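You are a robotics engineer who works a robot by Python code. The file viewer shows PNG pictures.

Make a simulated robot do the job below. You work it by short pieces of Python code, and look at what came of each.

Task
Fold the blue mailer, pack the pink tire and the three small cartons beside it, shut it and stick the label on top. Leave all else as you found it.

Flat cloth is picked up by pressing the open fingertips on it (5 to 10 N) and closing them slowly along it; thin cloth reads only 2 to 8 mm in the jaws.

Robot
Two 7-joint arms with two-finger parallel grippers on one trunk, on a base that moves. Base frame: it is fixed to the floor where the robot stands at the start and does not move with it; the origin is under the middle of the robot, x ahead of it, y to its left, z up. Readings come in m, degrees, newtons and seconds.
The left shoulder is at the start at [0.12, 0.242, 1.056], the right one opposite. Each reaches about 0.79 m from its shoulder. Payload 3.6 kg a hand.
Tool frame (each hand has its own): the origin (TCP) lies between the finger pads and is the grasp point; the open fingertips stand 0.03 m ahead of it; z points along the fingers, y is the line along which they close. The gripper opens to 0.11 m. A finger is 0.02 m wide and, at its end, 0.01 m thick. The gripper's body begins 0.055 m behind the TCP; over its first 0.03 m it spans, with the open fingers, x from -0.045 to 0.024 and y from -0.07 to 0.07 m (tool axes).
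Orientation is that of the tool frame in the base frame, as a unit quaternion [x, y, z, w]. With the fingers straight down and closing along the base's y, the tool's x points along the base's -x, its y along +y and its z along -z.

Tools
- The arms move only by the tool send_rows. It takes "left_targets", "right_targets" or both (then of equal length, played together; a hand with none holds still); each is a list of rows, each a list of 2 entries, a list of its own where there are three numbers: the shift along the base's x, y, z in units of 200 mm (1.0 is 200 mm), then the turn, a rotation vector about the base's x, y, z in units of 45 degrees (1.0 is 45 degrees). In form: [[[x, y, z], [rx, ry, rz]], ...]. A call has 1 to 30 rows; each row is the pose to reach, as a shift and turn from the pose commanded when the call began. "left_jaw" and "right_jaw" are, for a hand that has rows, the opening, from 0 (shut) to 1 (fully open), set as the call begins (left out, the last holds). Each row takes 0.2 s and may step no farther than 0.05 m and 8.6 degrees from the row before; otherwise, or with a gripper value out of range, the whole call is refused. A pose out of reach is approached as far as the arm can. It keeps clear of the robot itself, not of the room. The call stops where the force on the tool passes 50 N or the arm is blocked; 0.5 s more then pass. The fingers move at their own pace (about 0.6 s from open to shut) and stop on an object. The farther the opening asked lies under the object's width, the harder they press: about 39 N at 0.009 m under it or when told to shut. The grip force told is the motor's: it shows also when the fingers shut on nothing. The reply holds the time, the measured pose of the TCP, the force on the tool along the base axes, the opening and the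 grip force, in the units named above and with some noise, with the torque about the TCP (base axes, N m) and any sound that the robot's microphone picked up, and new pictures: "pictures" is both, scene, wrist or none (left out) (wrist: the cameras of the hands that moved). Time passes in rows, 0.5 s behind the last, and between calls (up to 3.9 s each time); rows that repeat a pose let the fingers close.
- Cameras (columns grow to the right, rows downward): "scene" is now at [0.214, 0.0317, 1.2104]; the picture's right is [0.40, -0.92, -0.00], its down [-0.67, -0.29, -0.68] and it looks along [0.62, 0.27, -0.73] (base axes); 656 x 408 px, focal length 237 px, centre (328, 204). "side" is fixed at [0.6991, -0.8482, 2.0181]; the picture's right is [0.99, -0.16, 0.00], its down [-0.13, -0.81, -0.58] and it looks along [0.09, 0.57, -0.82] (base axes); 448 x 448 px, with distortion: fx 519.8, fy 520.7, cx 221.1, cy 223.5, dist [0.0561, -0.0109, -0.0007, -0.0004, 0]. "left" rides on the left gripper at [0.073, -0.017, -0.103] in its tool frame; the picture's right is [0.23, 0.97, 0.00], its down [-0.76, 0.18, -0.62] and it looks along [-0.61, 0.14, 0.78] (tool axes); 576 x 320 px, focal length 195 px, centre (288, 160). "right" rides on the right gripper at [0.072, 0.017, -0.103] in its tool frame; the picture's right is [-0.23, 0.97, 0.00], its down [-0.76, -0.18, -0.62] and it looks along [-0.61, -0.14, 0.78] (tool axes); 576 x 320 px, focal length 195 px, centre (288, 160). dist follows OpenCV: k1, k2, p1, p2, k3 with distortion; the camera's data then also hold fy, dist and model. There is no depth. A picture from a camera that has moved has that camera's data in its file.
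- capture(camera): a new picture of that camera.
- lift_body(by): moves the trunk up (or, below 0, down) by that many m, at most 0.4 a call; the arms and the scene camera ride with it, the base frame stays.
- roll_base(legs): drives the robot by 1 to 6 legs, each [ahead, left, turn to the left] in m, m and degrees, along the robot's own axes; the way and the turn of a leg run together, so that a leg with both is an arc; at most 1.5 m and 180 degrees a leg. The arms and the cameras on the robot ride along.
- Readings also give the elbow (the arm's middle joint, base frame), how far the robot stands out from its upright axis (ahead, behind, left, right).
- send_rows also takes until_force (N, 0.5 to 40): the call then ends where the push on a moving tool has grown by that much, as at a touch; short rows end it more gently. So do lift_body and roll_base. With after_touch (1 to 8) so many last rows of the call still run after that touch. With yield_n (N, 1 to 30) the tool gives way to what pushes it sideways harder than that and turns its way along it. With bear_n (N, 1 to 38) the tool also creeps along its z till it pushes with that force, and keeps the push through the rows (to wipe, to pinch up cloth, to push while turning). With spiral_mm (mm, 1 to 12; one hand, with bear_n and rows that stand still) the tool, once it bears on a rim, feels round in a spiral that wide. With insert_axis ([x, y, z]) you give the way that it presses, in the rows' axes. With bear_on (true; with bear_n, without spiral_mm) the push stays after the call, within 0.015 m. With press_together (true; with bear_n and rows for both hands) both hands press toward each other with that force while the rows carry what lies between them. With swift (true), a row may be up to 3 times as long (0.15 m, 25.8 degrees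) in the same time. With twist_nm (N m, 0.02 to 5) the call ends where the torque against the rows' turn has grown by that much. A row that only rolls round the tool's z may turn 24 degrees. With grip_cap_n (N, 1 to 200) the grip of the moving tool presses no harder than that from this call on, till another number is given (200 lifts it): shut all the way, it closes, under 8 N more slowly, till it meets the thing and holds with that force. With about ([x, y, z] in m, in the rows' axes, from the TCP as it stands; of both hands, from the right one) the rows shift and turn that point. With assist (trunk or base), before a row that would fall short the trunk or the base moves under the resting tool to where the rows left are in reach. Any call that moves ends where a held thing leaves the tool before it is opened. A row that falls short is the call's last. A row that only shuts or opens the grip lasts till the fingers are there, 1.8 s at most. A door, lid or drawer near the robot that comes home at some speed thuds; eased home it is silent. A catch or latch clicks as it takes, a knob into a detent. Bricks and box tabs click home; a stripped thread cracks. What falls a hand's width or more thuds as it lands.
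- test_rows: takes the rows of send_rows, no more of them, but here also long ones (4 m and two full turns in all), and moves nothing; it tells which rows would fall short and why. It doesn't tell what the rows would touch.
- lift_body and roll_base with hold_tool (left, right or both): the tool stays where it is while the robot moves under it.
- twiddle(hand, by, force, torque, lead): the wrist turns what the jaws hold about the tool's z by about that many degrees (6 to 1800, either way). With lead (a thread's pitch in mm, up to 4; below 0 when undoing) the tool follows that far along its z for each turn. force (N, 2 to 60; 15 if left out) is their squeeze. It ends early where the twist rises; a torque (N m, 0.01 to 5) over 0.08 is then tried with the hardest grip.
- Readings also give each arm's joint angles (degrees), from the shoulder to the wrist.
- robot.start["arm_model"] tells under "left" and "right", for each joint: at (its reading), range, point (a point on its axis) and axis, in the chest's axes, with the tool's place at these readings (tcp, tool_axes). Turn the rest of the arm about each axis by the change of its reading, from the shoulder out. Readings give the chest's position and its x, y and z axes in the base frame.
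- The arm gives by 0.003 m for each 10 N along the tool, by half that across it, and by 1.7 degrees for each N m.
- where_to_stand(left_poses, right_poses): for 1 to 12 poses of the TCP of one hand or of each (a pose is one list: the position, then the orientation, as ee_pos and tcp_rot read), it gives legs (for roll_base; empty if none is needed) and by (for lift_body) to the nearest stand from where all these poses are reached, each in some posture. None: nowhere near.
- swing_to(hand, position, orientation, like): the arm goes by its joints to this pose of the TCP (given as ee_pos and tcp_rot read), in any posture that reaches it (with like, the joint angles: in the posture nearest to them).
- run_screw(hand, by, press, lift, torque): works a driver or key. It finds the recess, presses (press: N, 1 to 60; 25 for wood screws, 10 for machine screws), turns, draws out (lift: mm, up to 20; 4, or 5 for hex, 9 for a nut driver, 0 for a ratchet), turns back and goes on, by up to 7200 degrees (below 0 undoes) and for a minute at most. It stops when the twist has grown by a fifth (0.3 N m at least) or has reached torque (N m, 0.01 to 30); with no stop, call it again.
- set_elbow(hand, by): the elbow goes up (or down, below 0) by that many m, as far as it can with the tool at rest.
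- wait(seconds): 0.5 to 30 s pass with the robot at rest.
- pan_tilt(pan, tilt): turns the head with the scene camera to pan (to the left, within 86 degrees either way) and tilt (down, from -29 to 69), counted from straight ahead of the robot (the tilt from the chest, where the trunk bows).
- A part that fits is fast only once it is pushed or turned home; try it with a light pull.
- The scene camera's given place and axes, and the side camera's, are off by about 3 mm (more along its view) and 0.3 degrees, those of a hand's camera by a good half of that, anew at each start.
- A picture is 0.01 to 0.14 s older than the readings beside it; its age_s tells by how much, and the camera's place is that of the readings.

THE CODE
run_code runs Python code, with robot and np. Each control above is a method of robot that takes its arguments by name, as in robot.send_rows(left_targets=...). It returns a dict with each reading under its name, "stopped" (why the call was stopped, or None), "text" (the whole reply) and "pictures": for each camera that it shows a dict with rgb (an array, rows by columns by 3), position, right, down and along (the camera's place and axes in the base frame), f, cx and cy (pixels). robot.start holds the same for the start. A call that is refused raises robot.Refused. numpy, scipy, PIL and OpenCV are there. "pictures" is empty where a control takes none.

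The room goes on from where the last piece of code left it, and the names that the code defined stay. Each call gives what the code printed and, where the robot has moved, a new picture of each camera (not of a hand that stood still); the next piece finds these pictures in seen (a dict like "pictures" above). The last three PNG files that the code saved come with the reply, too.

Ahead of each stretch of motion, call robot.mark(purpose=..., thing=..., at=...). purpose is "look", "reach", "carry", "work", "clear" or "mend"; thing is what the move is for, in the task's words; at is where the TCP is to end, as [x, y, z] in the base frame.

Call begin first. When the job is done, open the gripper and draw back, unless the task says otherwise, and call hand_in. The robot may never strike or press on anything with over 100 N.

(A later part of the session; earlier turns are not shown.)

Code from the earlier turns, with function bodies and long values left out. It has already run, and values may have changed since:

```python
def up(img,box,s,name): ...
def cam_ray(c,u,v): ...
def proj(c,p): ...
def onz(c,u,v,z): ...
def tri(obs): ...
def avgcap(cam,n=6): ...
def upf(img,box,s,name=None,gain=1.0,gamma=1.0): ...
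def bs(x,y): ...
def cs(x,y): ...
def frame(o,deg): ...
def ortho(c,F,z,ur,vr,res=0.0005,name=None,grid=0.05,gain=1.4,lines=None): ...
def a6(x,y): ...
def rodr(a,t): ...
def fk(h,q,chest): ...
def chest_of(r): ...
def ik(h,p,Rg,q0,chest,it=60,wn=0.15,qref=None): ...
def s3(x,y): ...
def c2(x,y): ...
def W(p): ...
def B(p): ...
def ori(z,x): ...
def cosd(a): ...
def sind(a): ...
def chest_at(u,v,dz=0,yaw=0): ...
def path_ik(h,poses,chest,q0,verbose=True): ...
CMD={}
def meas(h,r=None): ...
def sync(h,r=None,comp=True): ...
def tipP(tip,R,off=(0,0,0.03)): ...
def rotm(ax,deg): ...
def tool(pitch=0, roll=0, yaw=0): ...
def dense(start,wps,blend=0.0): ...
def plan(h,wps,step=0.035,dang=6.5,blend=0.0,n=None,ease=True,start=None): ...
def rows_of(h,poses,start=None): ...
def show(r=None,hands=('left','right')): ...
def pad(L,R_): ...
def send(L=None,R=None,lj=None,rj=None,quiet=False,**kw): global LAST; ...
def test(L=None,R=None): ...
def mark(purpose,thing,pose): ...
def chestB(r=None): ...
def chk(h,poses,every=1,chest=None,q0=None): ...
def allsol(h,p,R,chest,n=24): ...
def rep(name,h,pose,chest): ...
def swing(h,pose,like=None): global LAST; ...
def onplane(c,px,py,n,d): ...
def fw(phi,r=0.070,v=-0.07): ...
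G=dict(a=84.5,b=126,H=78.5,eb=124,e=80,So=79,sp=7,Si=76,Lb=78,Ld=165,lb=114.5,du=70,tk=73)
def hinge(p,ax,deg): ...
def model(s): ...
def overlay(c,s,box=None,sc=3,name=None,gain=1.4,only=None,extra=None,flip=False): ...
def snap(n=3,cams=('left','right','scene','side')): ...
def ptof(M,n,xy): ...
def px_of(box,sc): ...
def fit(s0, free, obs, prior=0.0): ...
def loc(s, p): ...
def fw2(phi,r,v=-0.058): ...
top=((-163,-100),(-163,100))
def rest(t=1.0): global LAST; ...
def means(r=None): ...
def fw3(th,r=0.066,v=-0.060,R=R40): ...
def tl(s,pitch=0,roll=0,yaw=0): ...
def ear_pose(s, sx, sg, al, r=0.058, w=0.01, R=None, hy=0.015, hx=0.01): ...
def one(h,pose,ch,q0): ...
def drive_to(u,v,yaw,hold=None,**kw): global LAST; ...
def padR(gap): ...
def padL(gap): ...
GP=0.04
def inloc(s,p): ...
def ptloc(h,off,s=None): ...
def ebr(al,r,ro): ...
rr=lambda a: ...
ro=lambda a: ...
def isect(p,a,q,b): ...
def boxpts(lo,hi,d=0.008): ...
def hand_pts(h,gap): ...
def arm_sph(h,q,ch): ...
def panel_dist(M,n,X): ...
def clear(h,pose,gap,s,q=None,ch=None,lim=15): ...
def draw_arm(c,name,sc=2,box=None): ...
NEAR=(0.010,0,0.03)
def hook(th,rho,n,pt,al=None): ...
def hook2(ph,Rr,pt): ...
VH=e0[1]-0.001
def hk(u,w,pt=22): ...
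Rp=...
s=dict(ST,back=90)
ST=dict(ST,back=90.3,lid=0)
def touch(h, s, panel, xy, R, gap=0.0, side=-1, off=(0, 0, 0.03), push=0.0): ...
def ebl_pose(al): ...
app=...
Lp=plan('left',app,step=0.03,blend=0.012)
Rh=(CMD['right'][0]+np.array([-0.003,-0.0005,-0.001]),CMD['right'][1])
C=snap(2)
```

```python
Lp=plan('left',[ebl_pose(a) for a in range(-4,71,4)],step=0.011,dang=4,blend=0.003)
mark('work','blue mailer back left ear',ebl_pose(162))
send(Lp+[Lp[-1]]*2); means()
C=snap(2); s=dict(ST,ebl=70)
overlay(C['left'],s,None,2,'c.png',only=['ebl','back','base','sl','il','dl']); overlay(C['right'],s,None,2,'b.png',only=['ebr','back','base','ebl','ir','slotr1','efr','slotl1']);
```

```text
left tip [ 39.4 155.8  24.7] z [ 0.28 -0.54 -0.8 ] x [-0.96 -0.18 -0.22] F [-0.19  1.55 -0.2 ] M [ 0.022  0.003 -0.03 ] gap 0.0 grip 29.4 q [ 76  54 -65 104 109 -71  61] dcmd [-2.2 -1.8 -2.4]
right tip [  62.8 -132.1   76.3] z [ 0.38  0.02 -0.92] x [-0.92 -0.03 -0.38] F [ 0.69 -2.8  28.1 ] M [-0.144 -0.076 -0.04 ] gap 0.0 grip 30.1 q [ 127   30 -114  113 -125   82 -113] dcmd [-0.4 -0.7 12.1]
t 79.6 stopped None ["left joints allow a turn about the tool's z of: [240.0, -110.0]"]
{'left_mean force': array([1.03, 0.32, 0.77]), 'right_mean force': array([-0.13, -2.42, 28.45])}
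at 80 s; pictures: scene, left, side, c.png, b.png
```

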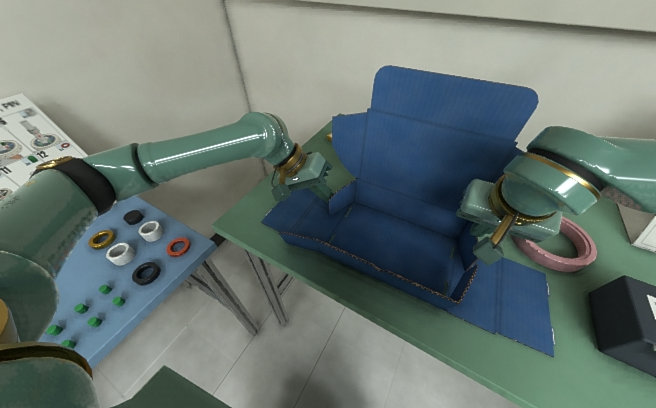

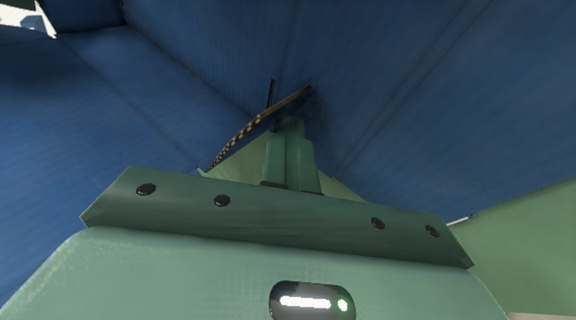

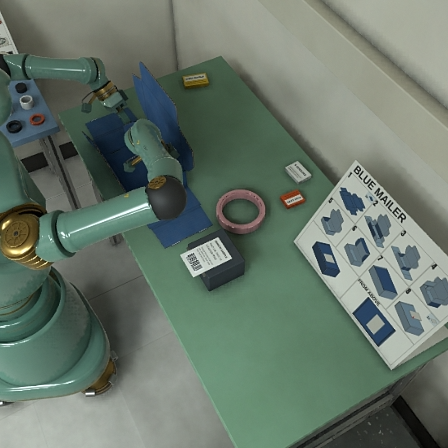

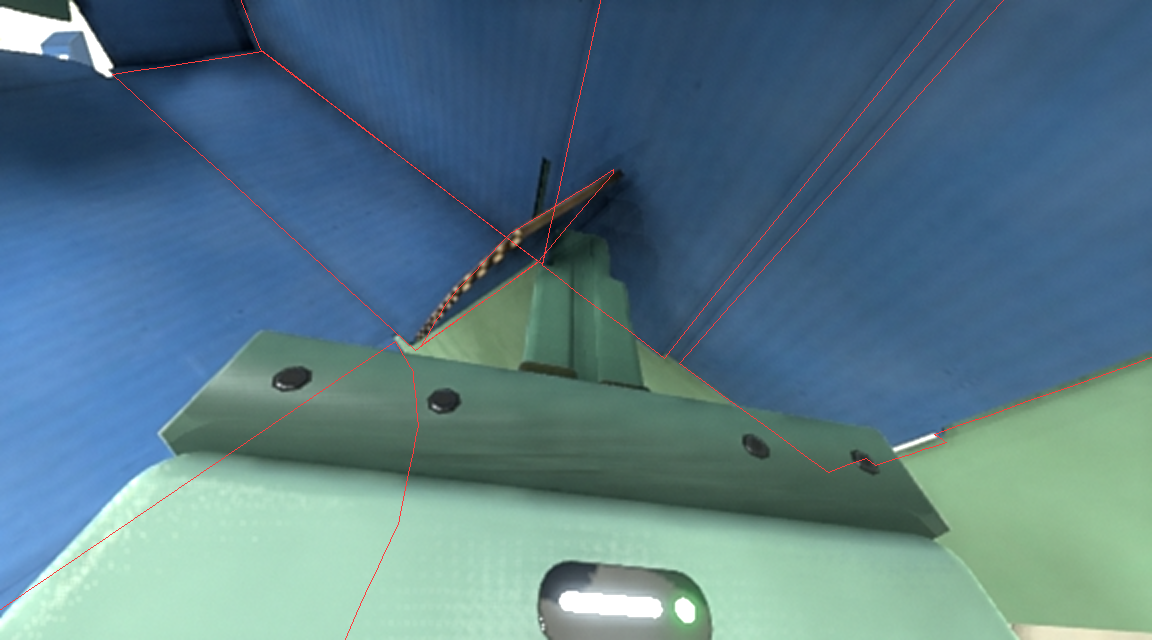

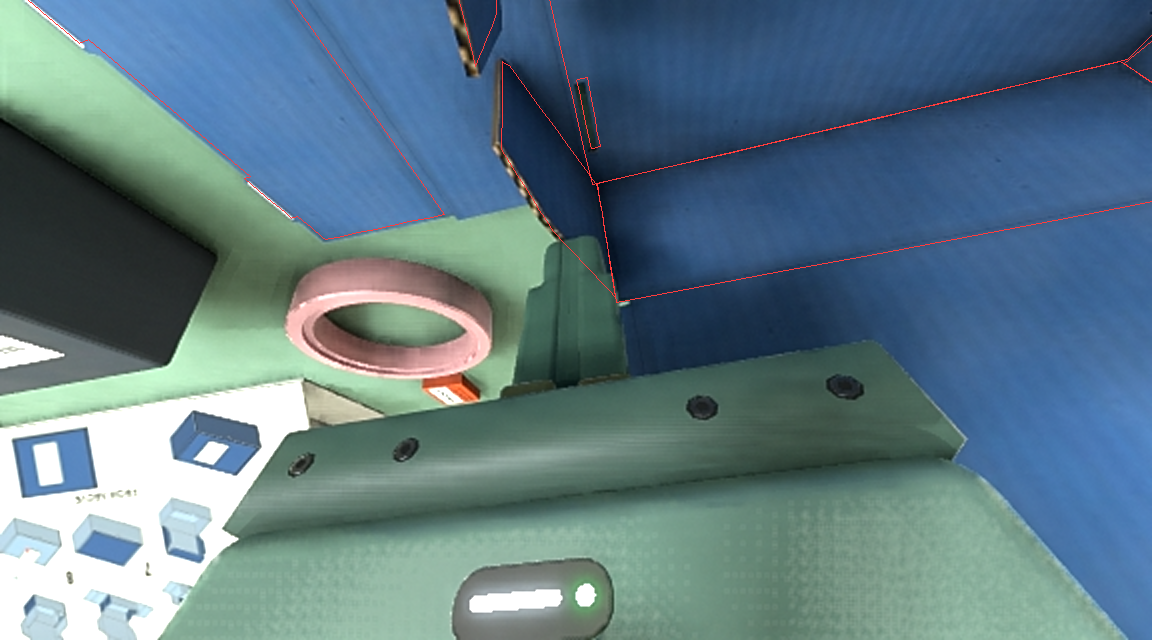

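```python
Lp=plan('left',[ebl_pose(a) for a in range(74,163,4)],step=0.010,dang=4,blend=0.003)
send(Lp+[Lp[-1]]*2); means()
C=snap(2); s=dict(ST,ebl=160)
overlay(C['left'],s,None,2,'c.png',only=['ebl','back','base','sl','il','dl','slotl1']); overlay(C['right'],s,None,2,'b.png',only=['ebr','back','base','ebl','ir','slotr1','efr','slotl1']);
```

```text
left tip [55.4 73.6 40.2] z [ 0.45 -0.11 -0.89] x [-0.89 -0.1  -0.44] F [-0.58  1.06 -0.4 ] M [-0.003 -0.009 -0.01 ] gap 0.0 grip 29.9 q [ 92  34 -81 112  86 -96 103] dcmd [-2.9 -1.5 -1.4]
right tip [  62.  -130.7   77.4] z [ 0.38  0.02 -0.93] x [-0.93 -0.03 -0.38] F [-0.77  0.81 27.9 ] M [-0.058 -0.043  0.02 ] gap 0.0 grip 30.1 q [ 127   30 -114  113 -125   82 -113] dcmd [-1.2  0.6 13.3]
t 82.7 stopped None ["left joints allow a turn about the tool's z of: [270.0, -70.0]"]
{'left_mean force': array([-0.51,  0.2 , -0.17]), 'right_mean force': array([-0.6 , -0.16, 28.15])}
at 83 s; pictures: scene, left, side, c.png, b.png
```

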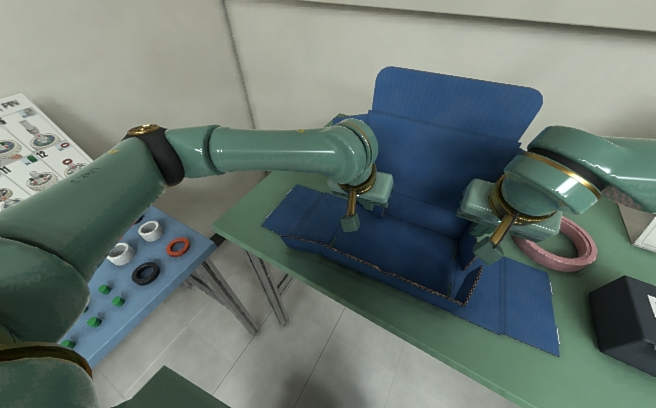

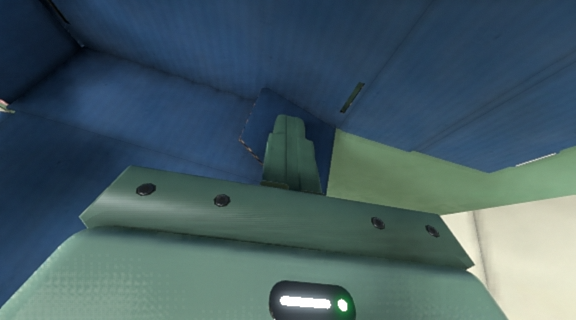

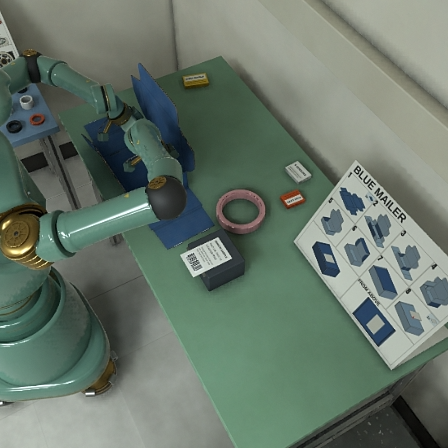

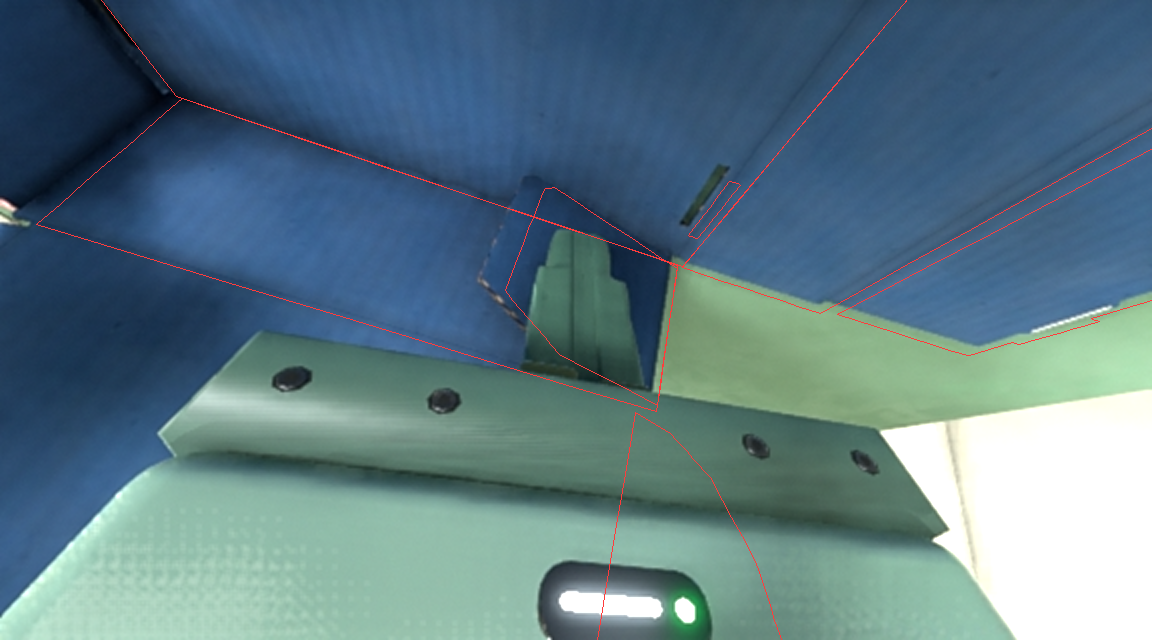

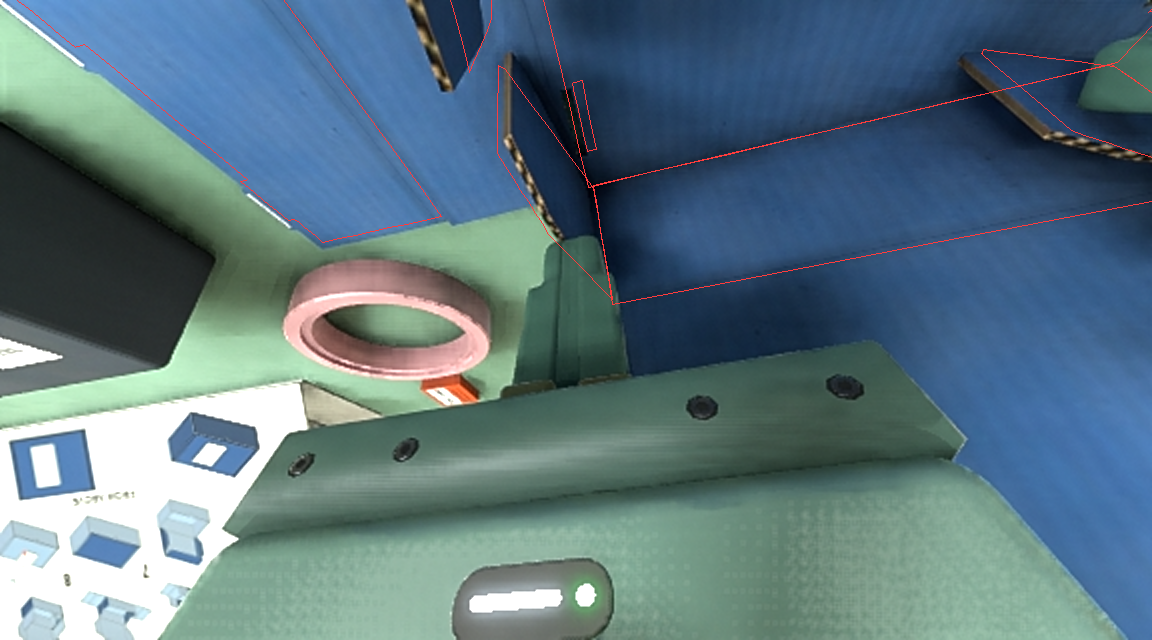

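```python
g=px_of((0,0),2)
obs=[(C['left'],g(724,166),'base',(27.5,120.3,3)),(C['left'],g(685,224),'base',(62,120.3,3)),(C['left'],g(482,280),'ebl',3),(C['left'],g(976,346),'il',10),
(C['right'],g(327,247),'ir',10),(C['right'],g(508,137),'ebr',3),(C['right'],g(509,90),'ebr',2,3),(C['right'],g(1047,135),'ebl',3),(C['right'],g(1000,97),'ebl',2,3),(C['right'],g(447,90),'efr',3),(C['right'],g(1000,226),'back',2,3)]
ST=fit(dict(ST,ebl=157,ebr=80),['u','v','yaw','ebr','back','ebl','efr'],obs,prior=0.02)
print(ptloc('right',NEAR), -123.3-41*cosd(ST['ebr']))
```

```text
{'u': 4.6, 'v': -8.9, 'yaw': 3.6, 'ebr': 81.3, 'back': 91.6, 'ebl': 163.3, 'efr': 77.9} res [-0.2  0.8 -0.6  1.5  0.4  0.7  1.3 -0.3 -3.3  1.6  0.2  0.2 -0.1 -0.9
 -0.4  0.5 -0.  -0.2 -1.2]
[  40.3 -125.    73.3] -129.49747338343548
at 83 s; pictures: none, as the robot has not moved
```

```python
sync('left')
wp=[ebl_pose(a) for a in range(150,79,-10)]+[tipP(loc(ST,[0.0,0.160,0.05]),tl(ST,12,-20)),tipP(loc(ST,[-0.06,0.180,0.105]),tl(ST,4,-8)),tipP(loc(ST,[-0.128,0.182,0.10]),tl(ST)),tipP(loc(ST,[-0.132,0.182,0.02]),tl(ST))]
Lp=plan('left',wp,step=0.022,dang=5,blend=0.012)
print(len(Lp),[clear('left',P_,0.0,dict(ST,ebl=90)) for P_ in Lp[5:]])
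mark('reach','blue mailer front left ear',Lp[-1])
send(Lp); sync('left')
C=snap(2); s=dict(ST,ebl=90)
overlay(C['scene'],s,(240,150,500,330),4,'a.png'); overlay(C['left'],s,None,2,'c.png',only=['ebl','efl','front','sl','il']);
```

```text
19 [{}, {}, {}, {}, {}, {}, {}, {}, {}, {}, {}, {}, {}, {}]
left tip [-138.1  164.8   22.4] z [-0.  0. -1.] x [-1.   -0.07  0.  ] F [ 0.86  0.33 -0.1 ] M [0.007 0.019 0.   ] gap 0.0 grip 30.4 q [  99   55  -90  135  117 -108  112] dcmd [0.6 0.4 2.1]
right tip [  62.  -130.7   77.4] z [ 0.38  0.02 -0.93] x [-0.93 -0.03 -0.38] F [-0.43  0.58 27.2 ] M [-0.029 -0.021 -0.01 ] gap 0.0 grip 30.5 q [ 127   30 -114  113 -125   82 -113] dcmd [-1.2  0.6 13.3]
t 87.0 stopped None ["left joints allow a turn about the tool's z of: [310.0, -60.0]"]
at 87 s; pictures: scene, left, side, a.png, c.png
```

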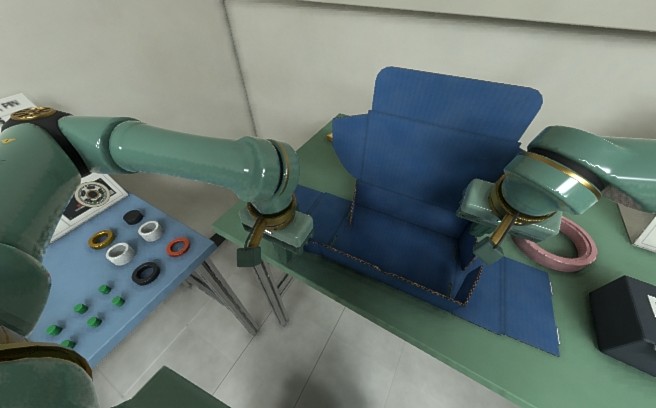

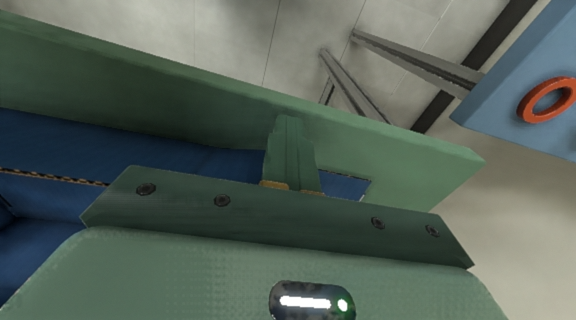

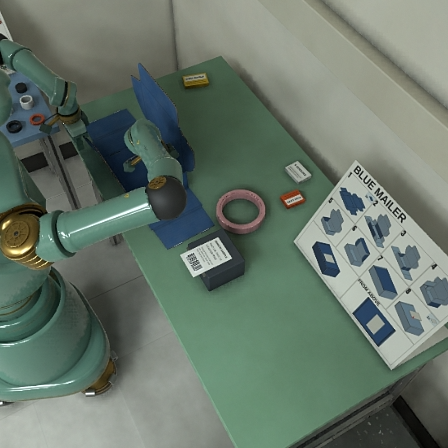

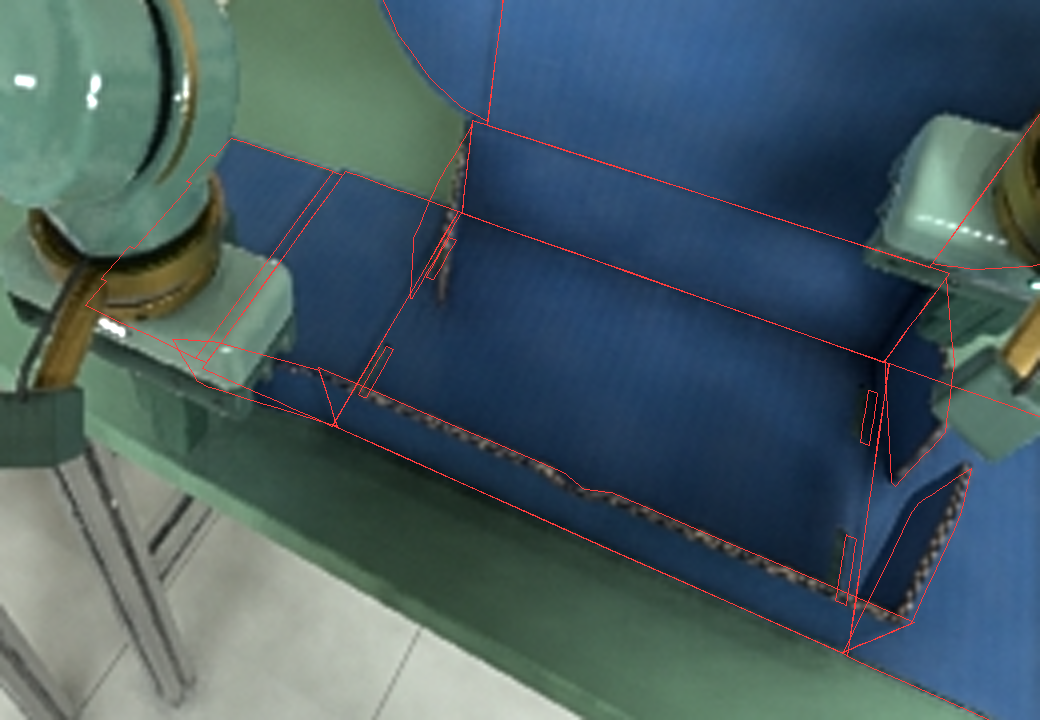

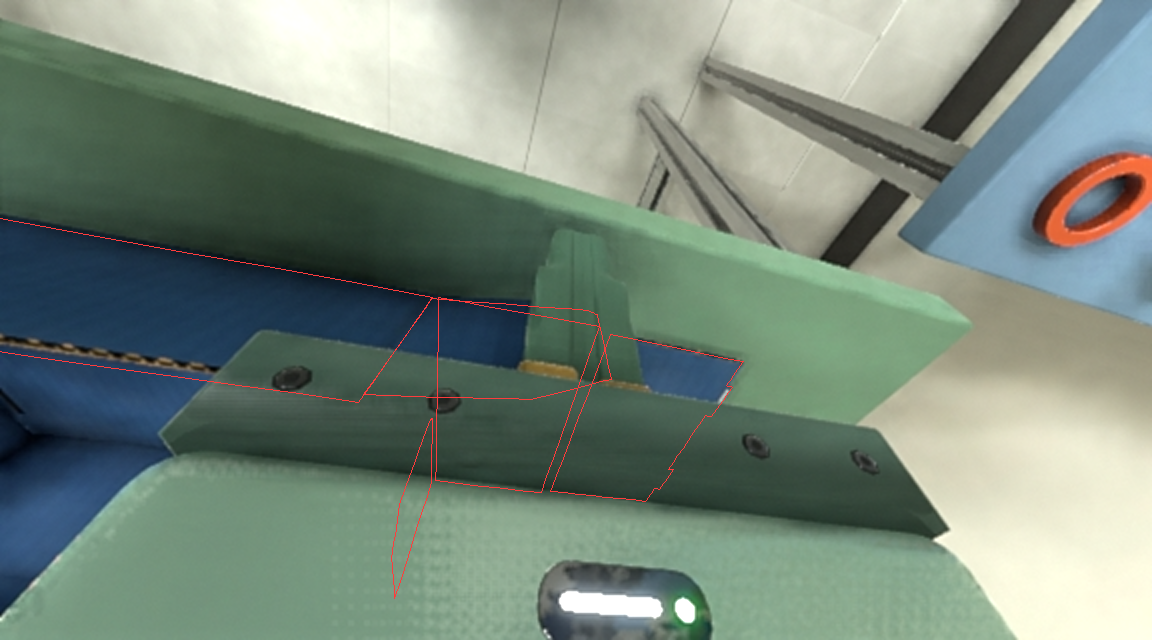

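```python
f=px_of((240,150),4)
ST=fit(dict(ST,ebl=103,front=76),['ebl','front'],[(C['scene'],f(442,300),'ebl',2),(C['scene'],f(450,235),'ebl',3,4),(C['scene'],f(700,540),'front',*top),(C['left'],g(100,353),'front',*top)])
def efl_pose(al):
    fr=np.interp(al,[40,120],[84,77]); r=np.interp(al,[0,60,110],[60,54,57])
    P_=touch('left',dict(ST,efl=al,front=fr),'efl',(-84.5-14,123.3+r),tl(ST))
    P_[0][2]=0.03+0.014; return P_
Lp=plan('left',[efl_pose(a) for a in range(-14,161,6)],step=0.013,blend=0.004)
print(len(Lp),[clear('left',efl_pose(a),0.0,dict(ST,efl=a)) for a in (60,90,120,160)])
mark('work','blue mailer front left ear',Lp[-1])
send(Lp+[Lp[-1]]*2); means()
C=snap(2); s=dict(ST,efl=158)
overlay(C['scene'],s,(240,150,500,330),4,'a.png'); overlay(C['left'],s,None,2,'c.png',only=['ebl','efl','front','sl','il','slotl1','slotl0']);
```

```text
{'ebl': 103.5, 'front': 74.9} res [-0.1  1.9  0.1  0.4 -0.2]
17 [{'body-efl': 14, 'fing-efl': -1}, {'body-efl': 12, 'fing-efl': 0}, {'body-efl': 15, 'fing-efl': -1}, {'fing-efl': -1}]
left tip [-57.2  62.9  13.7] z [ 0.  0. -1.] x [-1.   -0.05 -0.  ] F [-0.15  0.48 -0.1 ] M [ 0.021 -0.029 -0.03 ] gap 0.0 grip 29.8 q [  99   30  -91  113  117 -108  114] dcmd [-1.5  0.7 -0.3]
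right tip [  62.2 -130.8   77.5] z [ 0.38  0.02 -0.92] x [-0.92 -0.03 -0.38] F [-0.75  0.27 27.6 ] M [-0.044 -0.005  0.01 ] gap 0.0 grip 30.1 q [ 127   30 -114  113 -125   82 -113] dcmd [-1.1  0.5 13.3]
t 90.8 stopped None ["left joints allow a turn about the tool's z of: [310.0, -90.0]"]
{'left_mean force': array([ 0.62,  0.72, -0.11]), 'right_mean force': array([-0.88,  0.36, 28.24])}
at 91 s; pictures: scene, left, side, a.png, c.png
```

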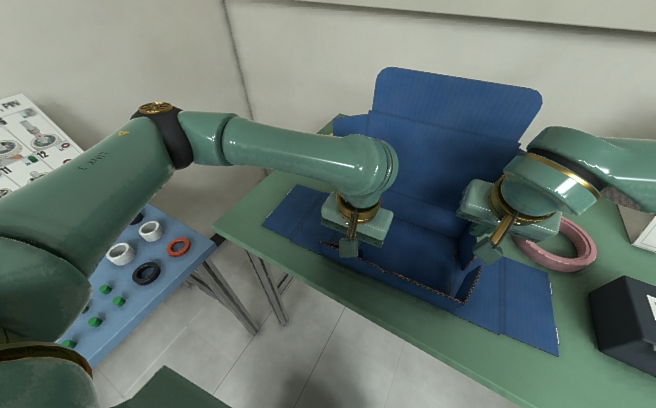

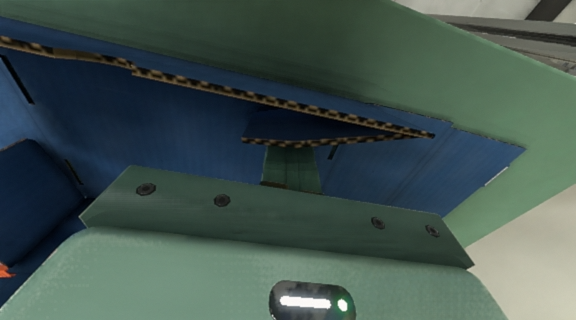

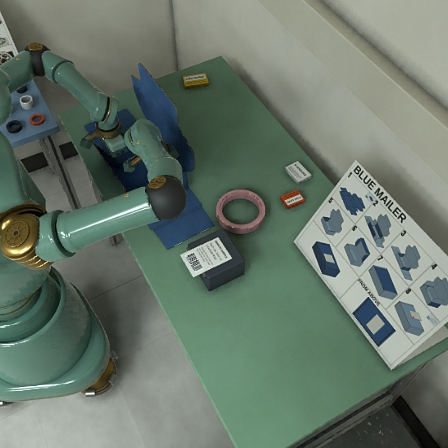

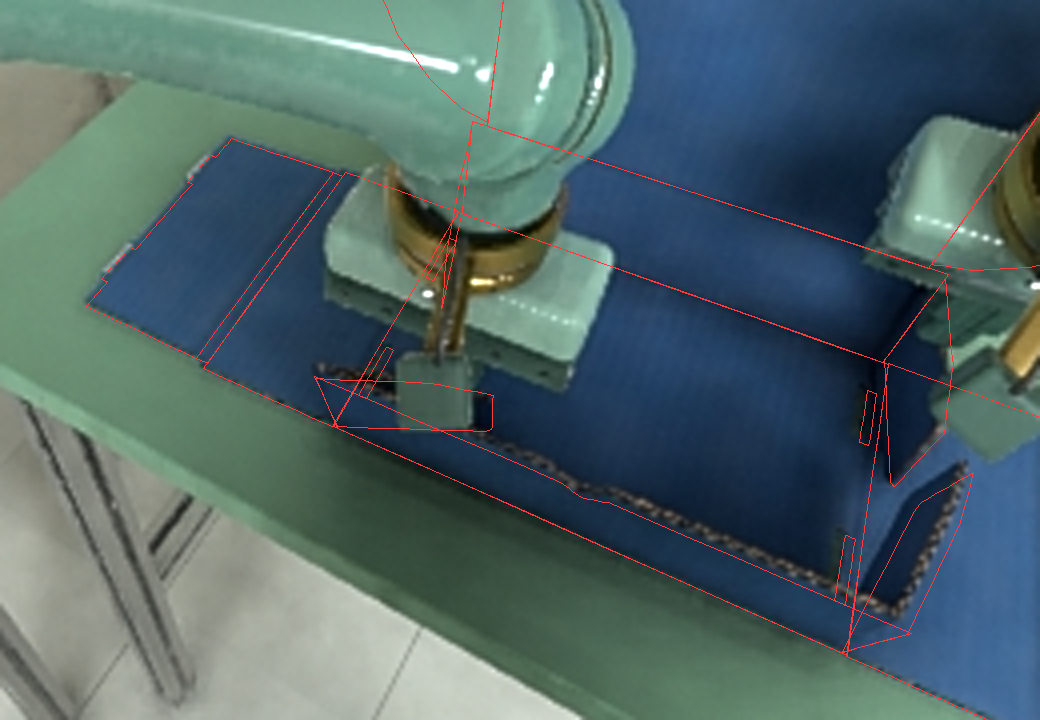

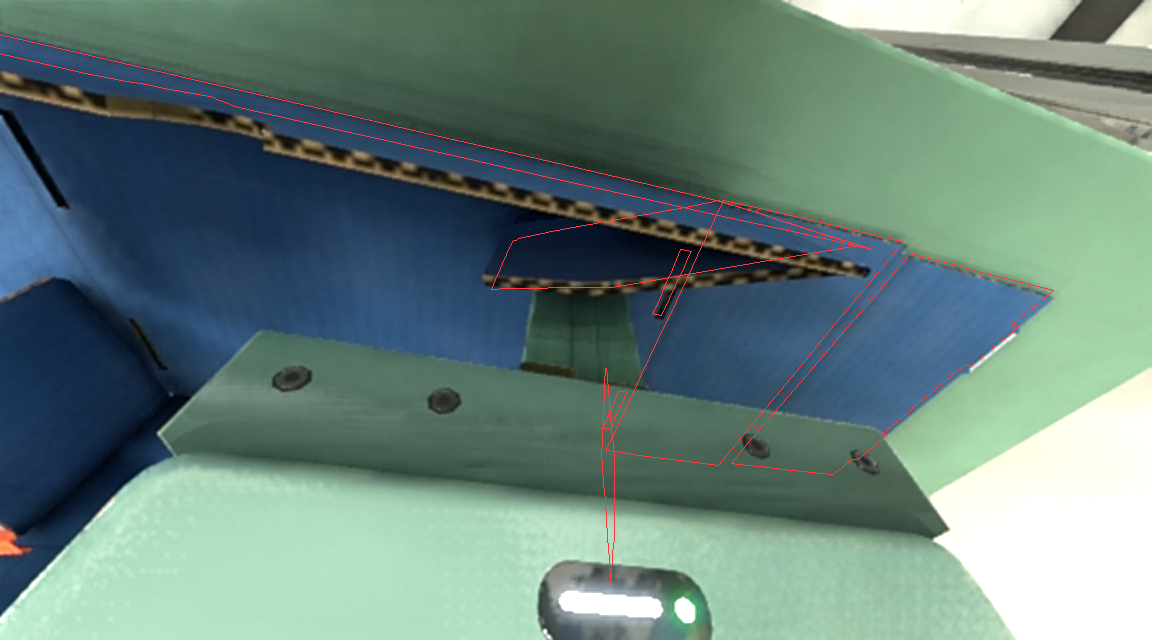

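```python
sync('left'); ST=dict(ST,front=80,efl=92)
nud=touch('left',dict(ST,ebl=90),'ebl',(84.5+16,123.3+62),tl(ST),side=1); nud[0][2]=0.045; print(np.round(inloc(ST,nud[0])*1000))
wp=[tipP(loc(ST,[-0.03,0.072,0.014]),tl(ST)),tipP(loc(ST,[0.0,0.072,0.014]),tl(ST)),tipP(loc(ST,[0.021,0.078,0.015]),tl(ST))]
Lp=plan('left',wp,step=0.016,blend=0.006,ease=False)
Lp+=plan('left',[nud],step=0.008,start=Lp[-1])
Lp+=[nud]
Lp+=plan('left',[tipP(loc(ST,[0.018,0.092,0.05]),tl(ST)),tipP(loc(ST,[0.012,0.105,0.105]),tl(ST)),tipP(loc(ST,[0.015,0.20,0.10]),tl(ST,0,-3)),tipP(loc(ST,[0.018,0.27,0.06]),tl(ST,0,-5))],step=0.03,blend=0.015,start=nud)
print(len(Lp),[clear('left',P_,0.0,dict(ST,ebl=92)) for P_ in Lp[4:]])
mark('work','blue mailer back left ear',nud)
send(Lp); sync('left')
C=snap(3); s=dict(ST,ebl=92)
overlay(C['scene'],s,(240,150,500,330),4,'a.png'); overlay(C['left'],s,None,2,'c.png',only=['ebl','efl','front','sl','il','slotl1','slotl0','back','dl']);
```

```text
[ 22. 103.  45.]
22 [{'body-lid': 12, 'arm-lid': 12, 'arm-tuck': 13, 'body-dl': 12, 'arm-dl': 23}, {'body-lid': 12, 'arm-lid': 12, 'arm-tuck': 13, 'body-dl': 12, 'arm-dl': 21}, {'body-lid': 12, 'arm-lid': 12, 'arm-tuck': 12, 'body-dl': 12, 'arm-dl': 18}, {'body-lid': 12, 'arm-lid': 12, 'arm-tuck': 12, 'body-dl': 12, 'arm-dl': 15}, {'body-lid': 11, 'arm-lid': 11, 'arm-tuck': 12, 'fing-ebl': 0, 'body-dl': 11, 'arm-dl': 13}, {'body-lid': 11, 'arm-lid': 11, 'arm-tuck': 12, 'fing-ebl': -1, 'body-dl': 11, 'arm-dl': 12}, {'body-lid': 11, 'arm-lid': 11, 'arm-tuck': 12, 'fing-ebl': -1, 'body-dl': 11, 'arm-dl': 12}, {'body-lid': 12, 'arm-lid': 13, 'arm-tuck': 12, 'body-dl': 12, 'arm-dl': 15}, {'body-lid': 15, 'arm-lid': 18, 'arm-tuck': 15, 'body-dl': 15, 'arm-dl': 22}, {'arm-lid': 21, 'arm-tuck': 17, 'arm-dl': 23}, {'arm-lid':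 24, 'arm-tuck': 21}, {}, {}, {}, {}, {}, {}, {}]
left tip [  7.6 261.4  59.9] z [ 0.   -0.09 -1.  ] x [-1.   -0.07  0.  ] F [ 0.18  0.79 -0.8 ] M [-0.007 -0.019 -0.02 ] gap 0.0 grip 29.7 q [  98   54  -79   98  127 -112   78] dcmd [ 2.2 -0.2 -0.4]
right tip [  62.1 -130.7   77.4] z [ 0.38  0.02 -0.93] x [-0.93 -0.03 -0.38] F [-0.52 -0.56 27.3 ] M [-0.065 -0.062  0.01 ] gap 0.0 grip 30.9 q [ 127   30 -114  113 -125   82 -113] dcmd [-1.1  0.5 13.3]
t 95.7 stopped None ["left joints allow a turn about the tool's z of: [280.0, -100.0]"]
at 96 s; pictures: scene, left, side, a.png, c.png
```

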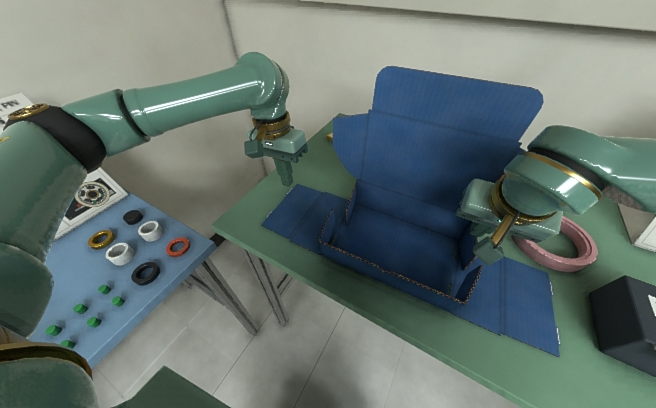

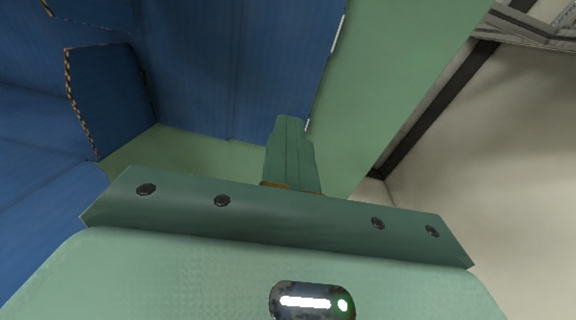

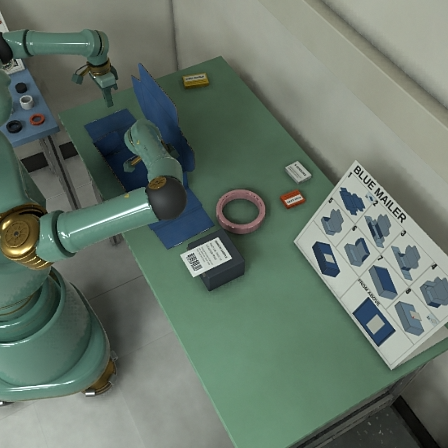

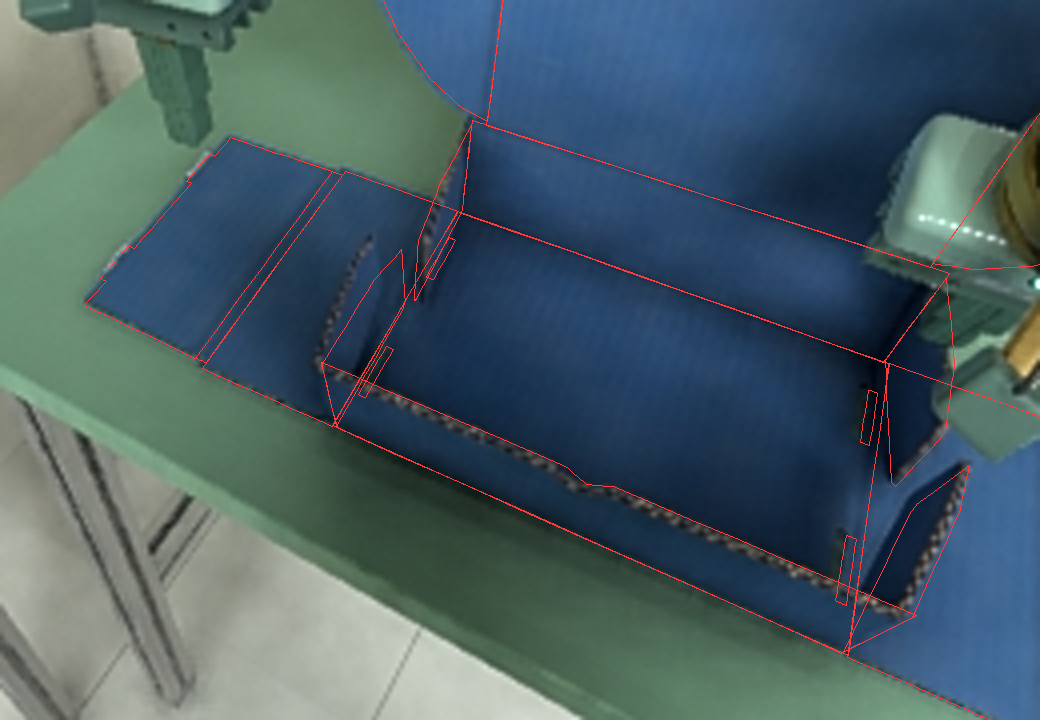

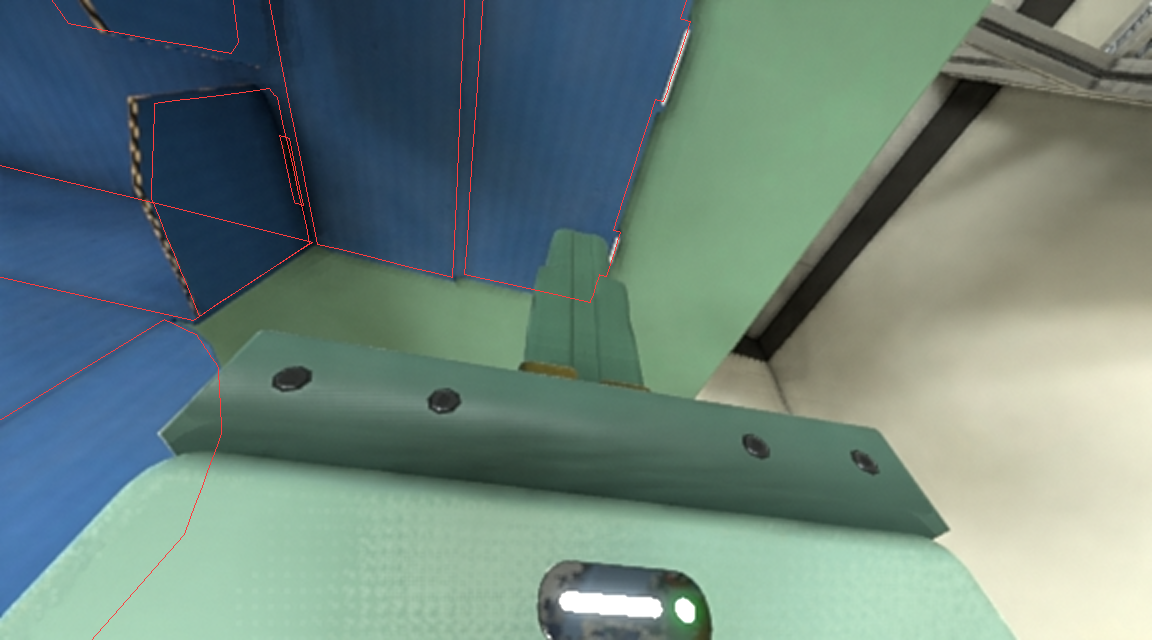

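```python
g=px_of((0,0),2); f=px_of((240,150),4)
obs=[(C['left'],g(315,243),'sl',3),(C['left'],g(455,280),'sl',2),(C['left'],g(193,323),'ebl',5),(C['left'],g(133,98),'ebl',3),(C['left'],g(143,198),'ebl',4),(C['left'],g(104,31),'efl',3),(C['left'],g(641,170),'il',5,6),(C['left'],g(660,113),'il',5),
(C['scene'],f(371,238),'efl',3),(C['scene'],f(700,535),'front',*top),(C['scene'],f(420,410),'front',*top)]
s=fit(dict(ST,ebl=96,efl=80),['u','v','yaw','back','ebl','efl','front'],obs,prior=0.05)
overlay(C['left'],s,(0,0,260,320),4,'c.png',only=['ebl','efl','front','sl','il','slotl1','slotl0','back','dl','lid'])
overlay(C['side'],s,(100,50,230,200),7,'a.png',only=['lid','tuck','dl','dr','back','ebl','base'])
overlay(C['scene'],s,(310,50,560,240),5,'b.png',only=['lid','tuck','dl','dr','back','ebl','base']);
```

```text
{'u': 0.7, 'v': -6.2, 'yaw': 2.0, 'back': 91.2, 'ebl': 98.7, 'efl': 86.7, 'front': 79.3} res [ 1.5  0.5 -0.9  0.2  4.  -3.   0.5  1.5 -1.9 -0.4  0.4 -0.3 -0.8 -0.2
 -0.   2.7  1.3  0.8  0.1]
at 96 s; pictures: c.png, a.png, b.png
```

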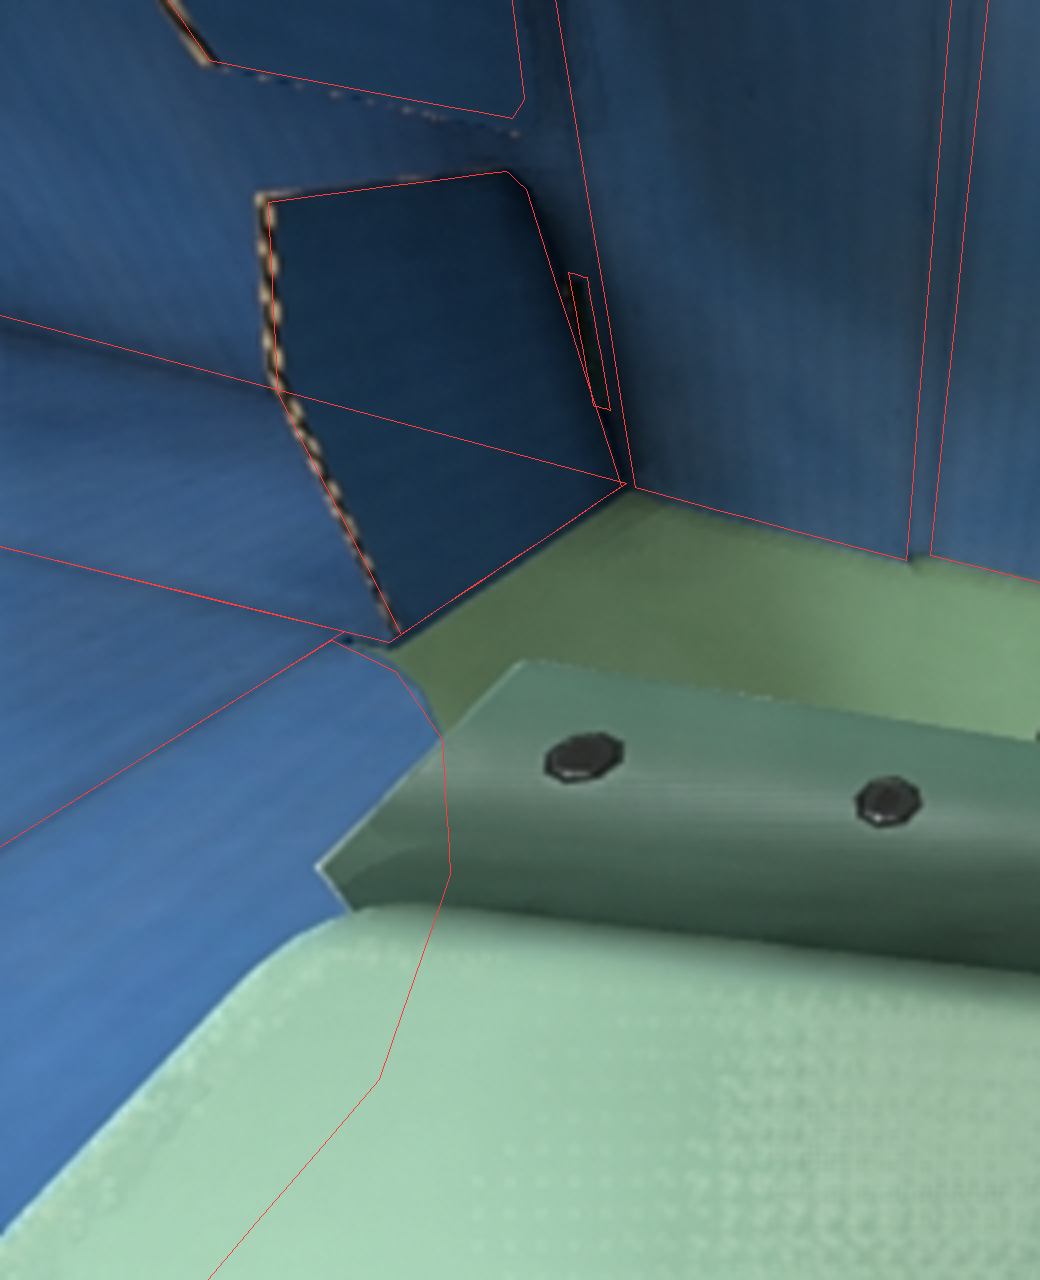

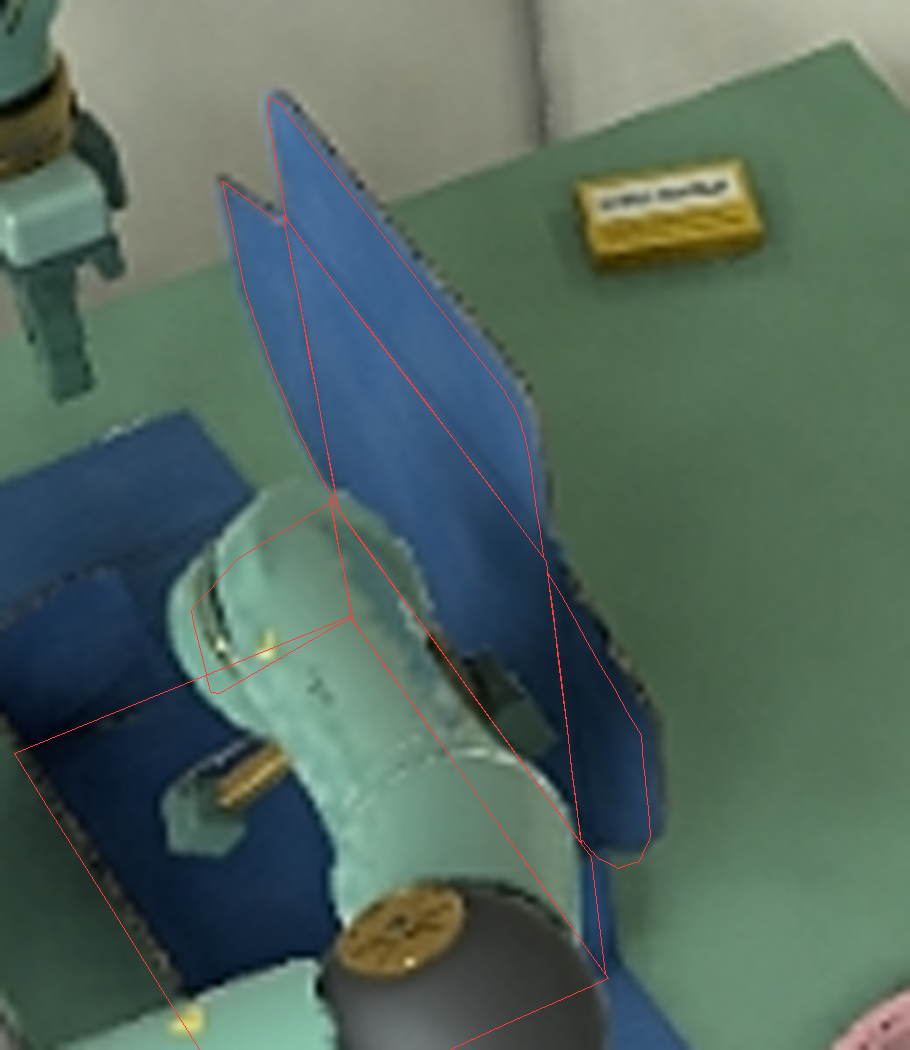

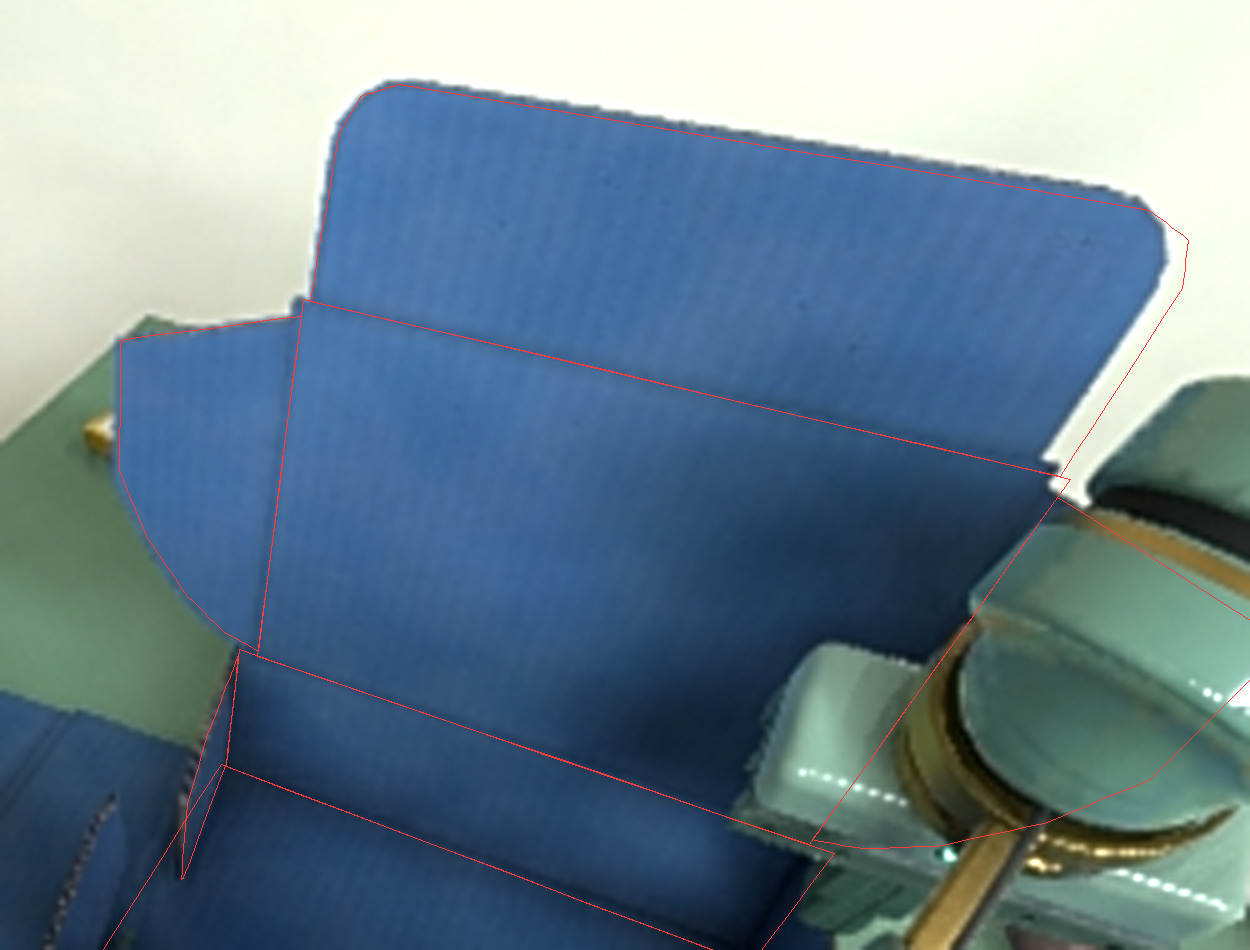

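```python
ST=dict(ST,u=4.2,v=-8.2,yaw=3.4,back=91.2,ebl=97,efl=83,front=79)
RL5=tl(ST,0,-5); UL=0.010
Lp=plan('left',[tipP(loc(ST,[UL,0.296,0.025]),RL5,padL(GP)),tipP(loc(ST,[UL,0.296,0.003]),RL5,padL(GP))],step=0.016,blend=0.005)
mark('reach','blue mailer left side panel',Lp[-1])
send(Lp,lj=GP); print(ptloc('left',padL(GP))); sync('left')
C=snap(2,('left',)); overlay(C['left'],ST,(200,0,440,200),4,'a.png',only=['sl','il','pl'])
e=ptloc('left',padL(GP)); d=(e[1]-288.0+0.5)/1000; print(d)
vdir=rotm([0,0,1],ST['yaw'])@np.array([0,1.,0]); p,R=CMD['left']
Lp=[(p,R)]*4+[(p-vdir*d*x,R) for x in (0.25,0.5,0.75,1,1,1,1)]
send(Lp,bear_n=2); print(ptloc('left',padL(GP))); means()
C=snap(2,('left',)); overlay(C['left'],ST,(200,0,440,200),4,'c.png',only=['sl','il','pl']);
```

```text
left tip [ -5.6 267.3   3.3] z [ 0.01 -0.09 -1.  ] x [-1.   -0.07  0.  ] F [ 0.   0.  -0.2] M [-0.003 -0.009 -0.01 ] gap 39.8 grip 0.1 q [  90   56  -78  100  118 -105   73] dcmd [-3.4 -0.6 -1.7]
right tip [  62.1 -130.7   77.4] z [ 0.38  0.02 -0.93] x [-0.93 -0.03 -0.38] F [-1.61  0.26 27.7 ] M [-0.055 -0.034  0.   ] gap 0.0 grip 30.1 q [ 127   30 -114  113 -125   82 -113] dcmd [-1.1  0.5 13.3]
t 97.0 stopped None ["left joints allow a turn about the tool's z of: [270.0, -100.0]"]
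[  6.4 295.5   1.2]
0.008
left tip [ -3.8 258.7   2.3] z [ 0.01 -0.09 -1.  ] x [-1.   -0.06 -0.  ] F [-0.1  1.2  2.2] M [0.071 0.049 0.   ] gap 40.3 grip 0.1 q [  90   55  -79  100  117 -105   74] dcmd [-0.   0.2  0.7]
right tip [  62.2 -130.8   77.5] z [ 0.38  0.02 -0.92] x [-0.92 -0.03 -0.38] F [-0.58 -0.43 28.  ] M [-0.046 -0.069  0.01 ] gap 0.0 grip 30.5 q [ 127   30 -114  113 -125   82 -113] dcmd [-1.1  0.5 13.3]
t 99.4 stopped None ["left joints allow a turn about the tool's z of: [270.0, -100.0]"]
[  7.9 286.9   0.3]
{'left_mean force': array([-0.68,  1.24,  1.14]), 'right_mean force': array([-8.900e-01,  1.000e-02,  2.744e+01])}
at 99 s; pictures: scene, left, side, a.png, c.png
```

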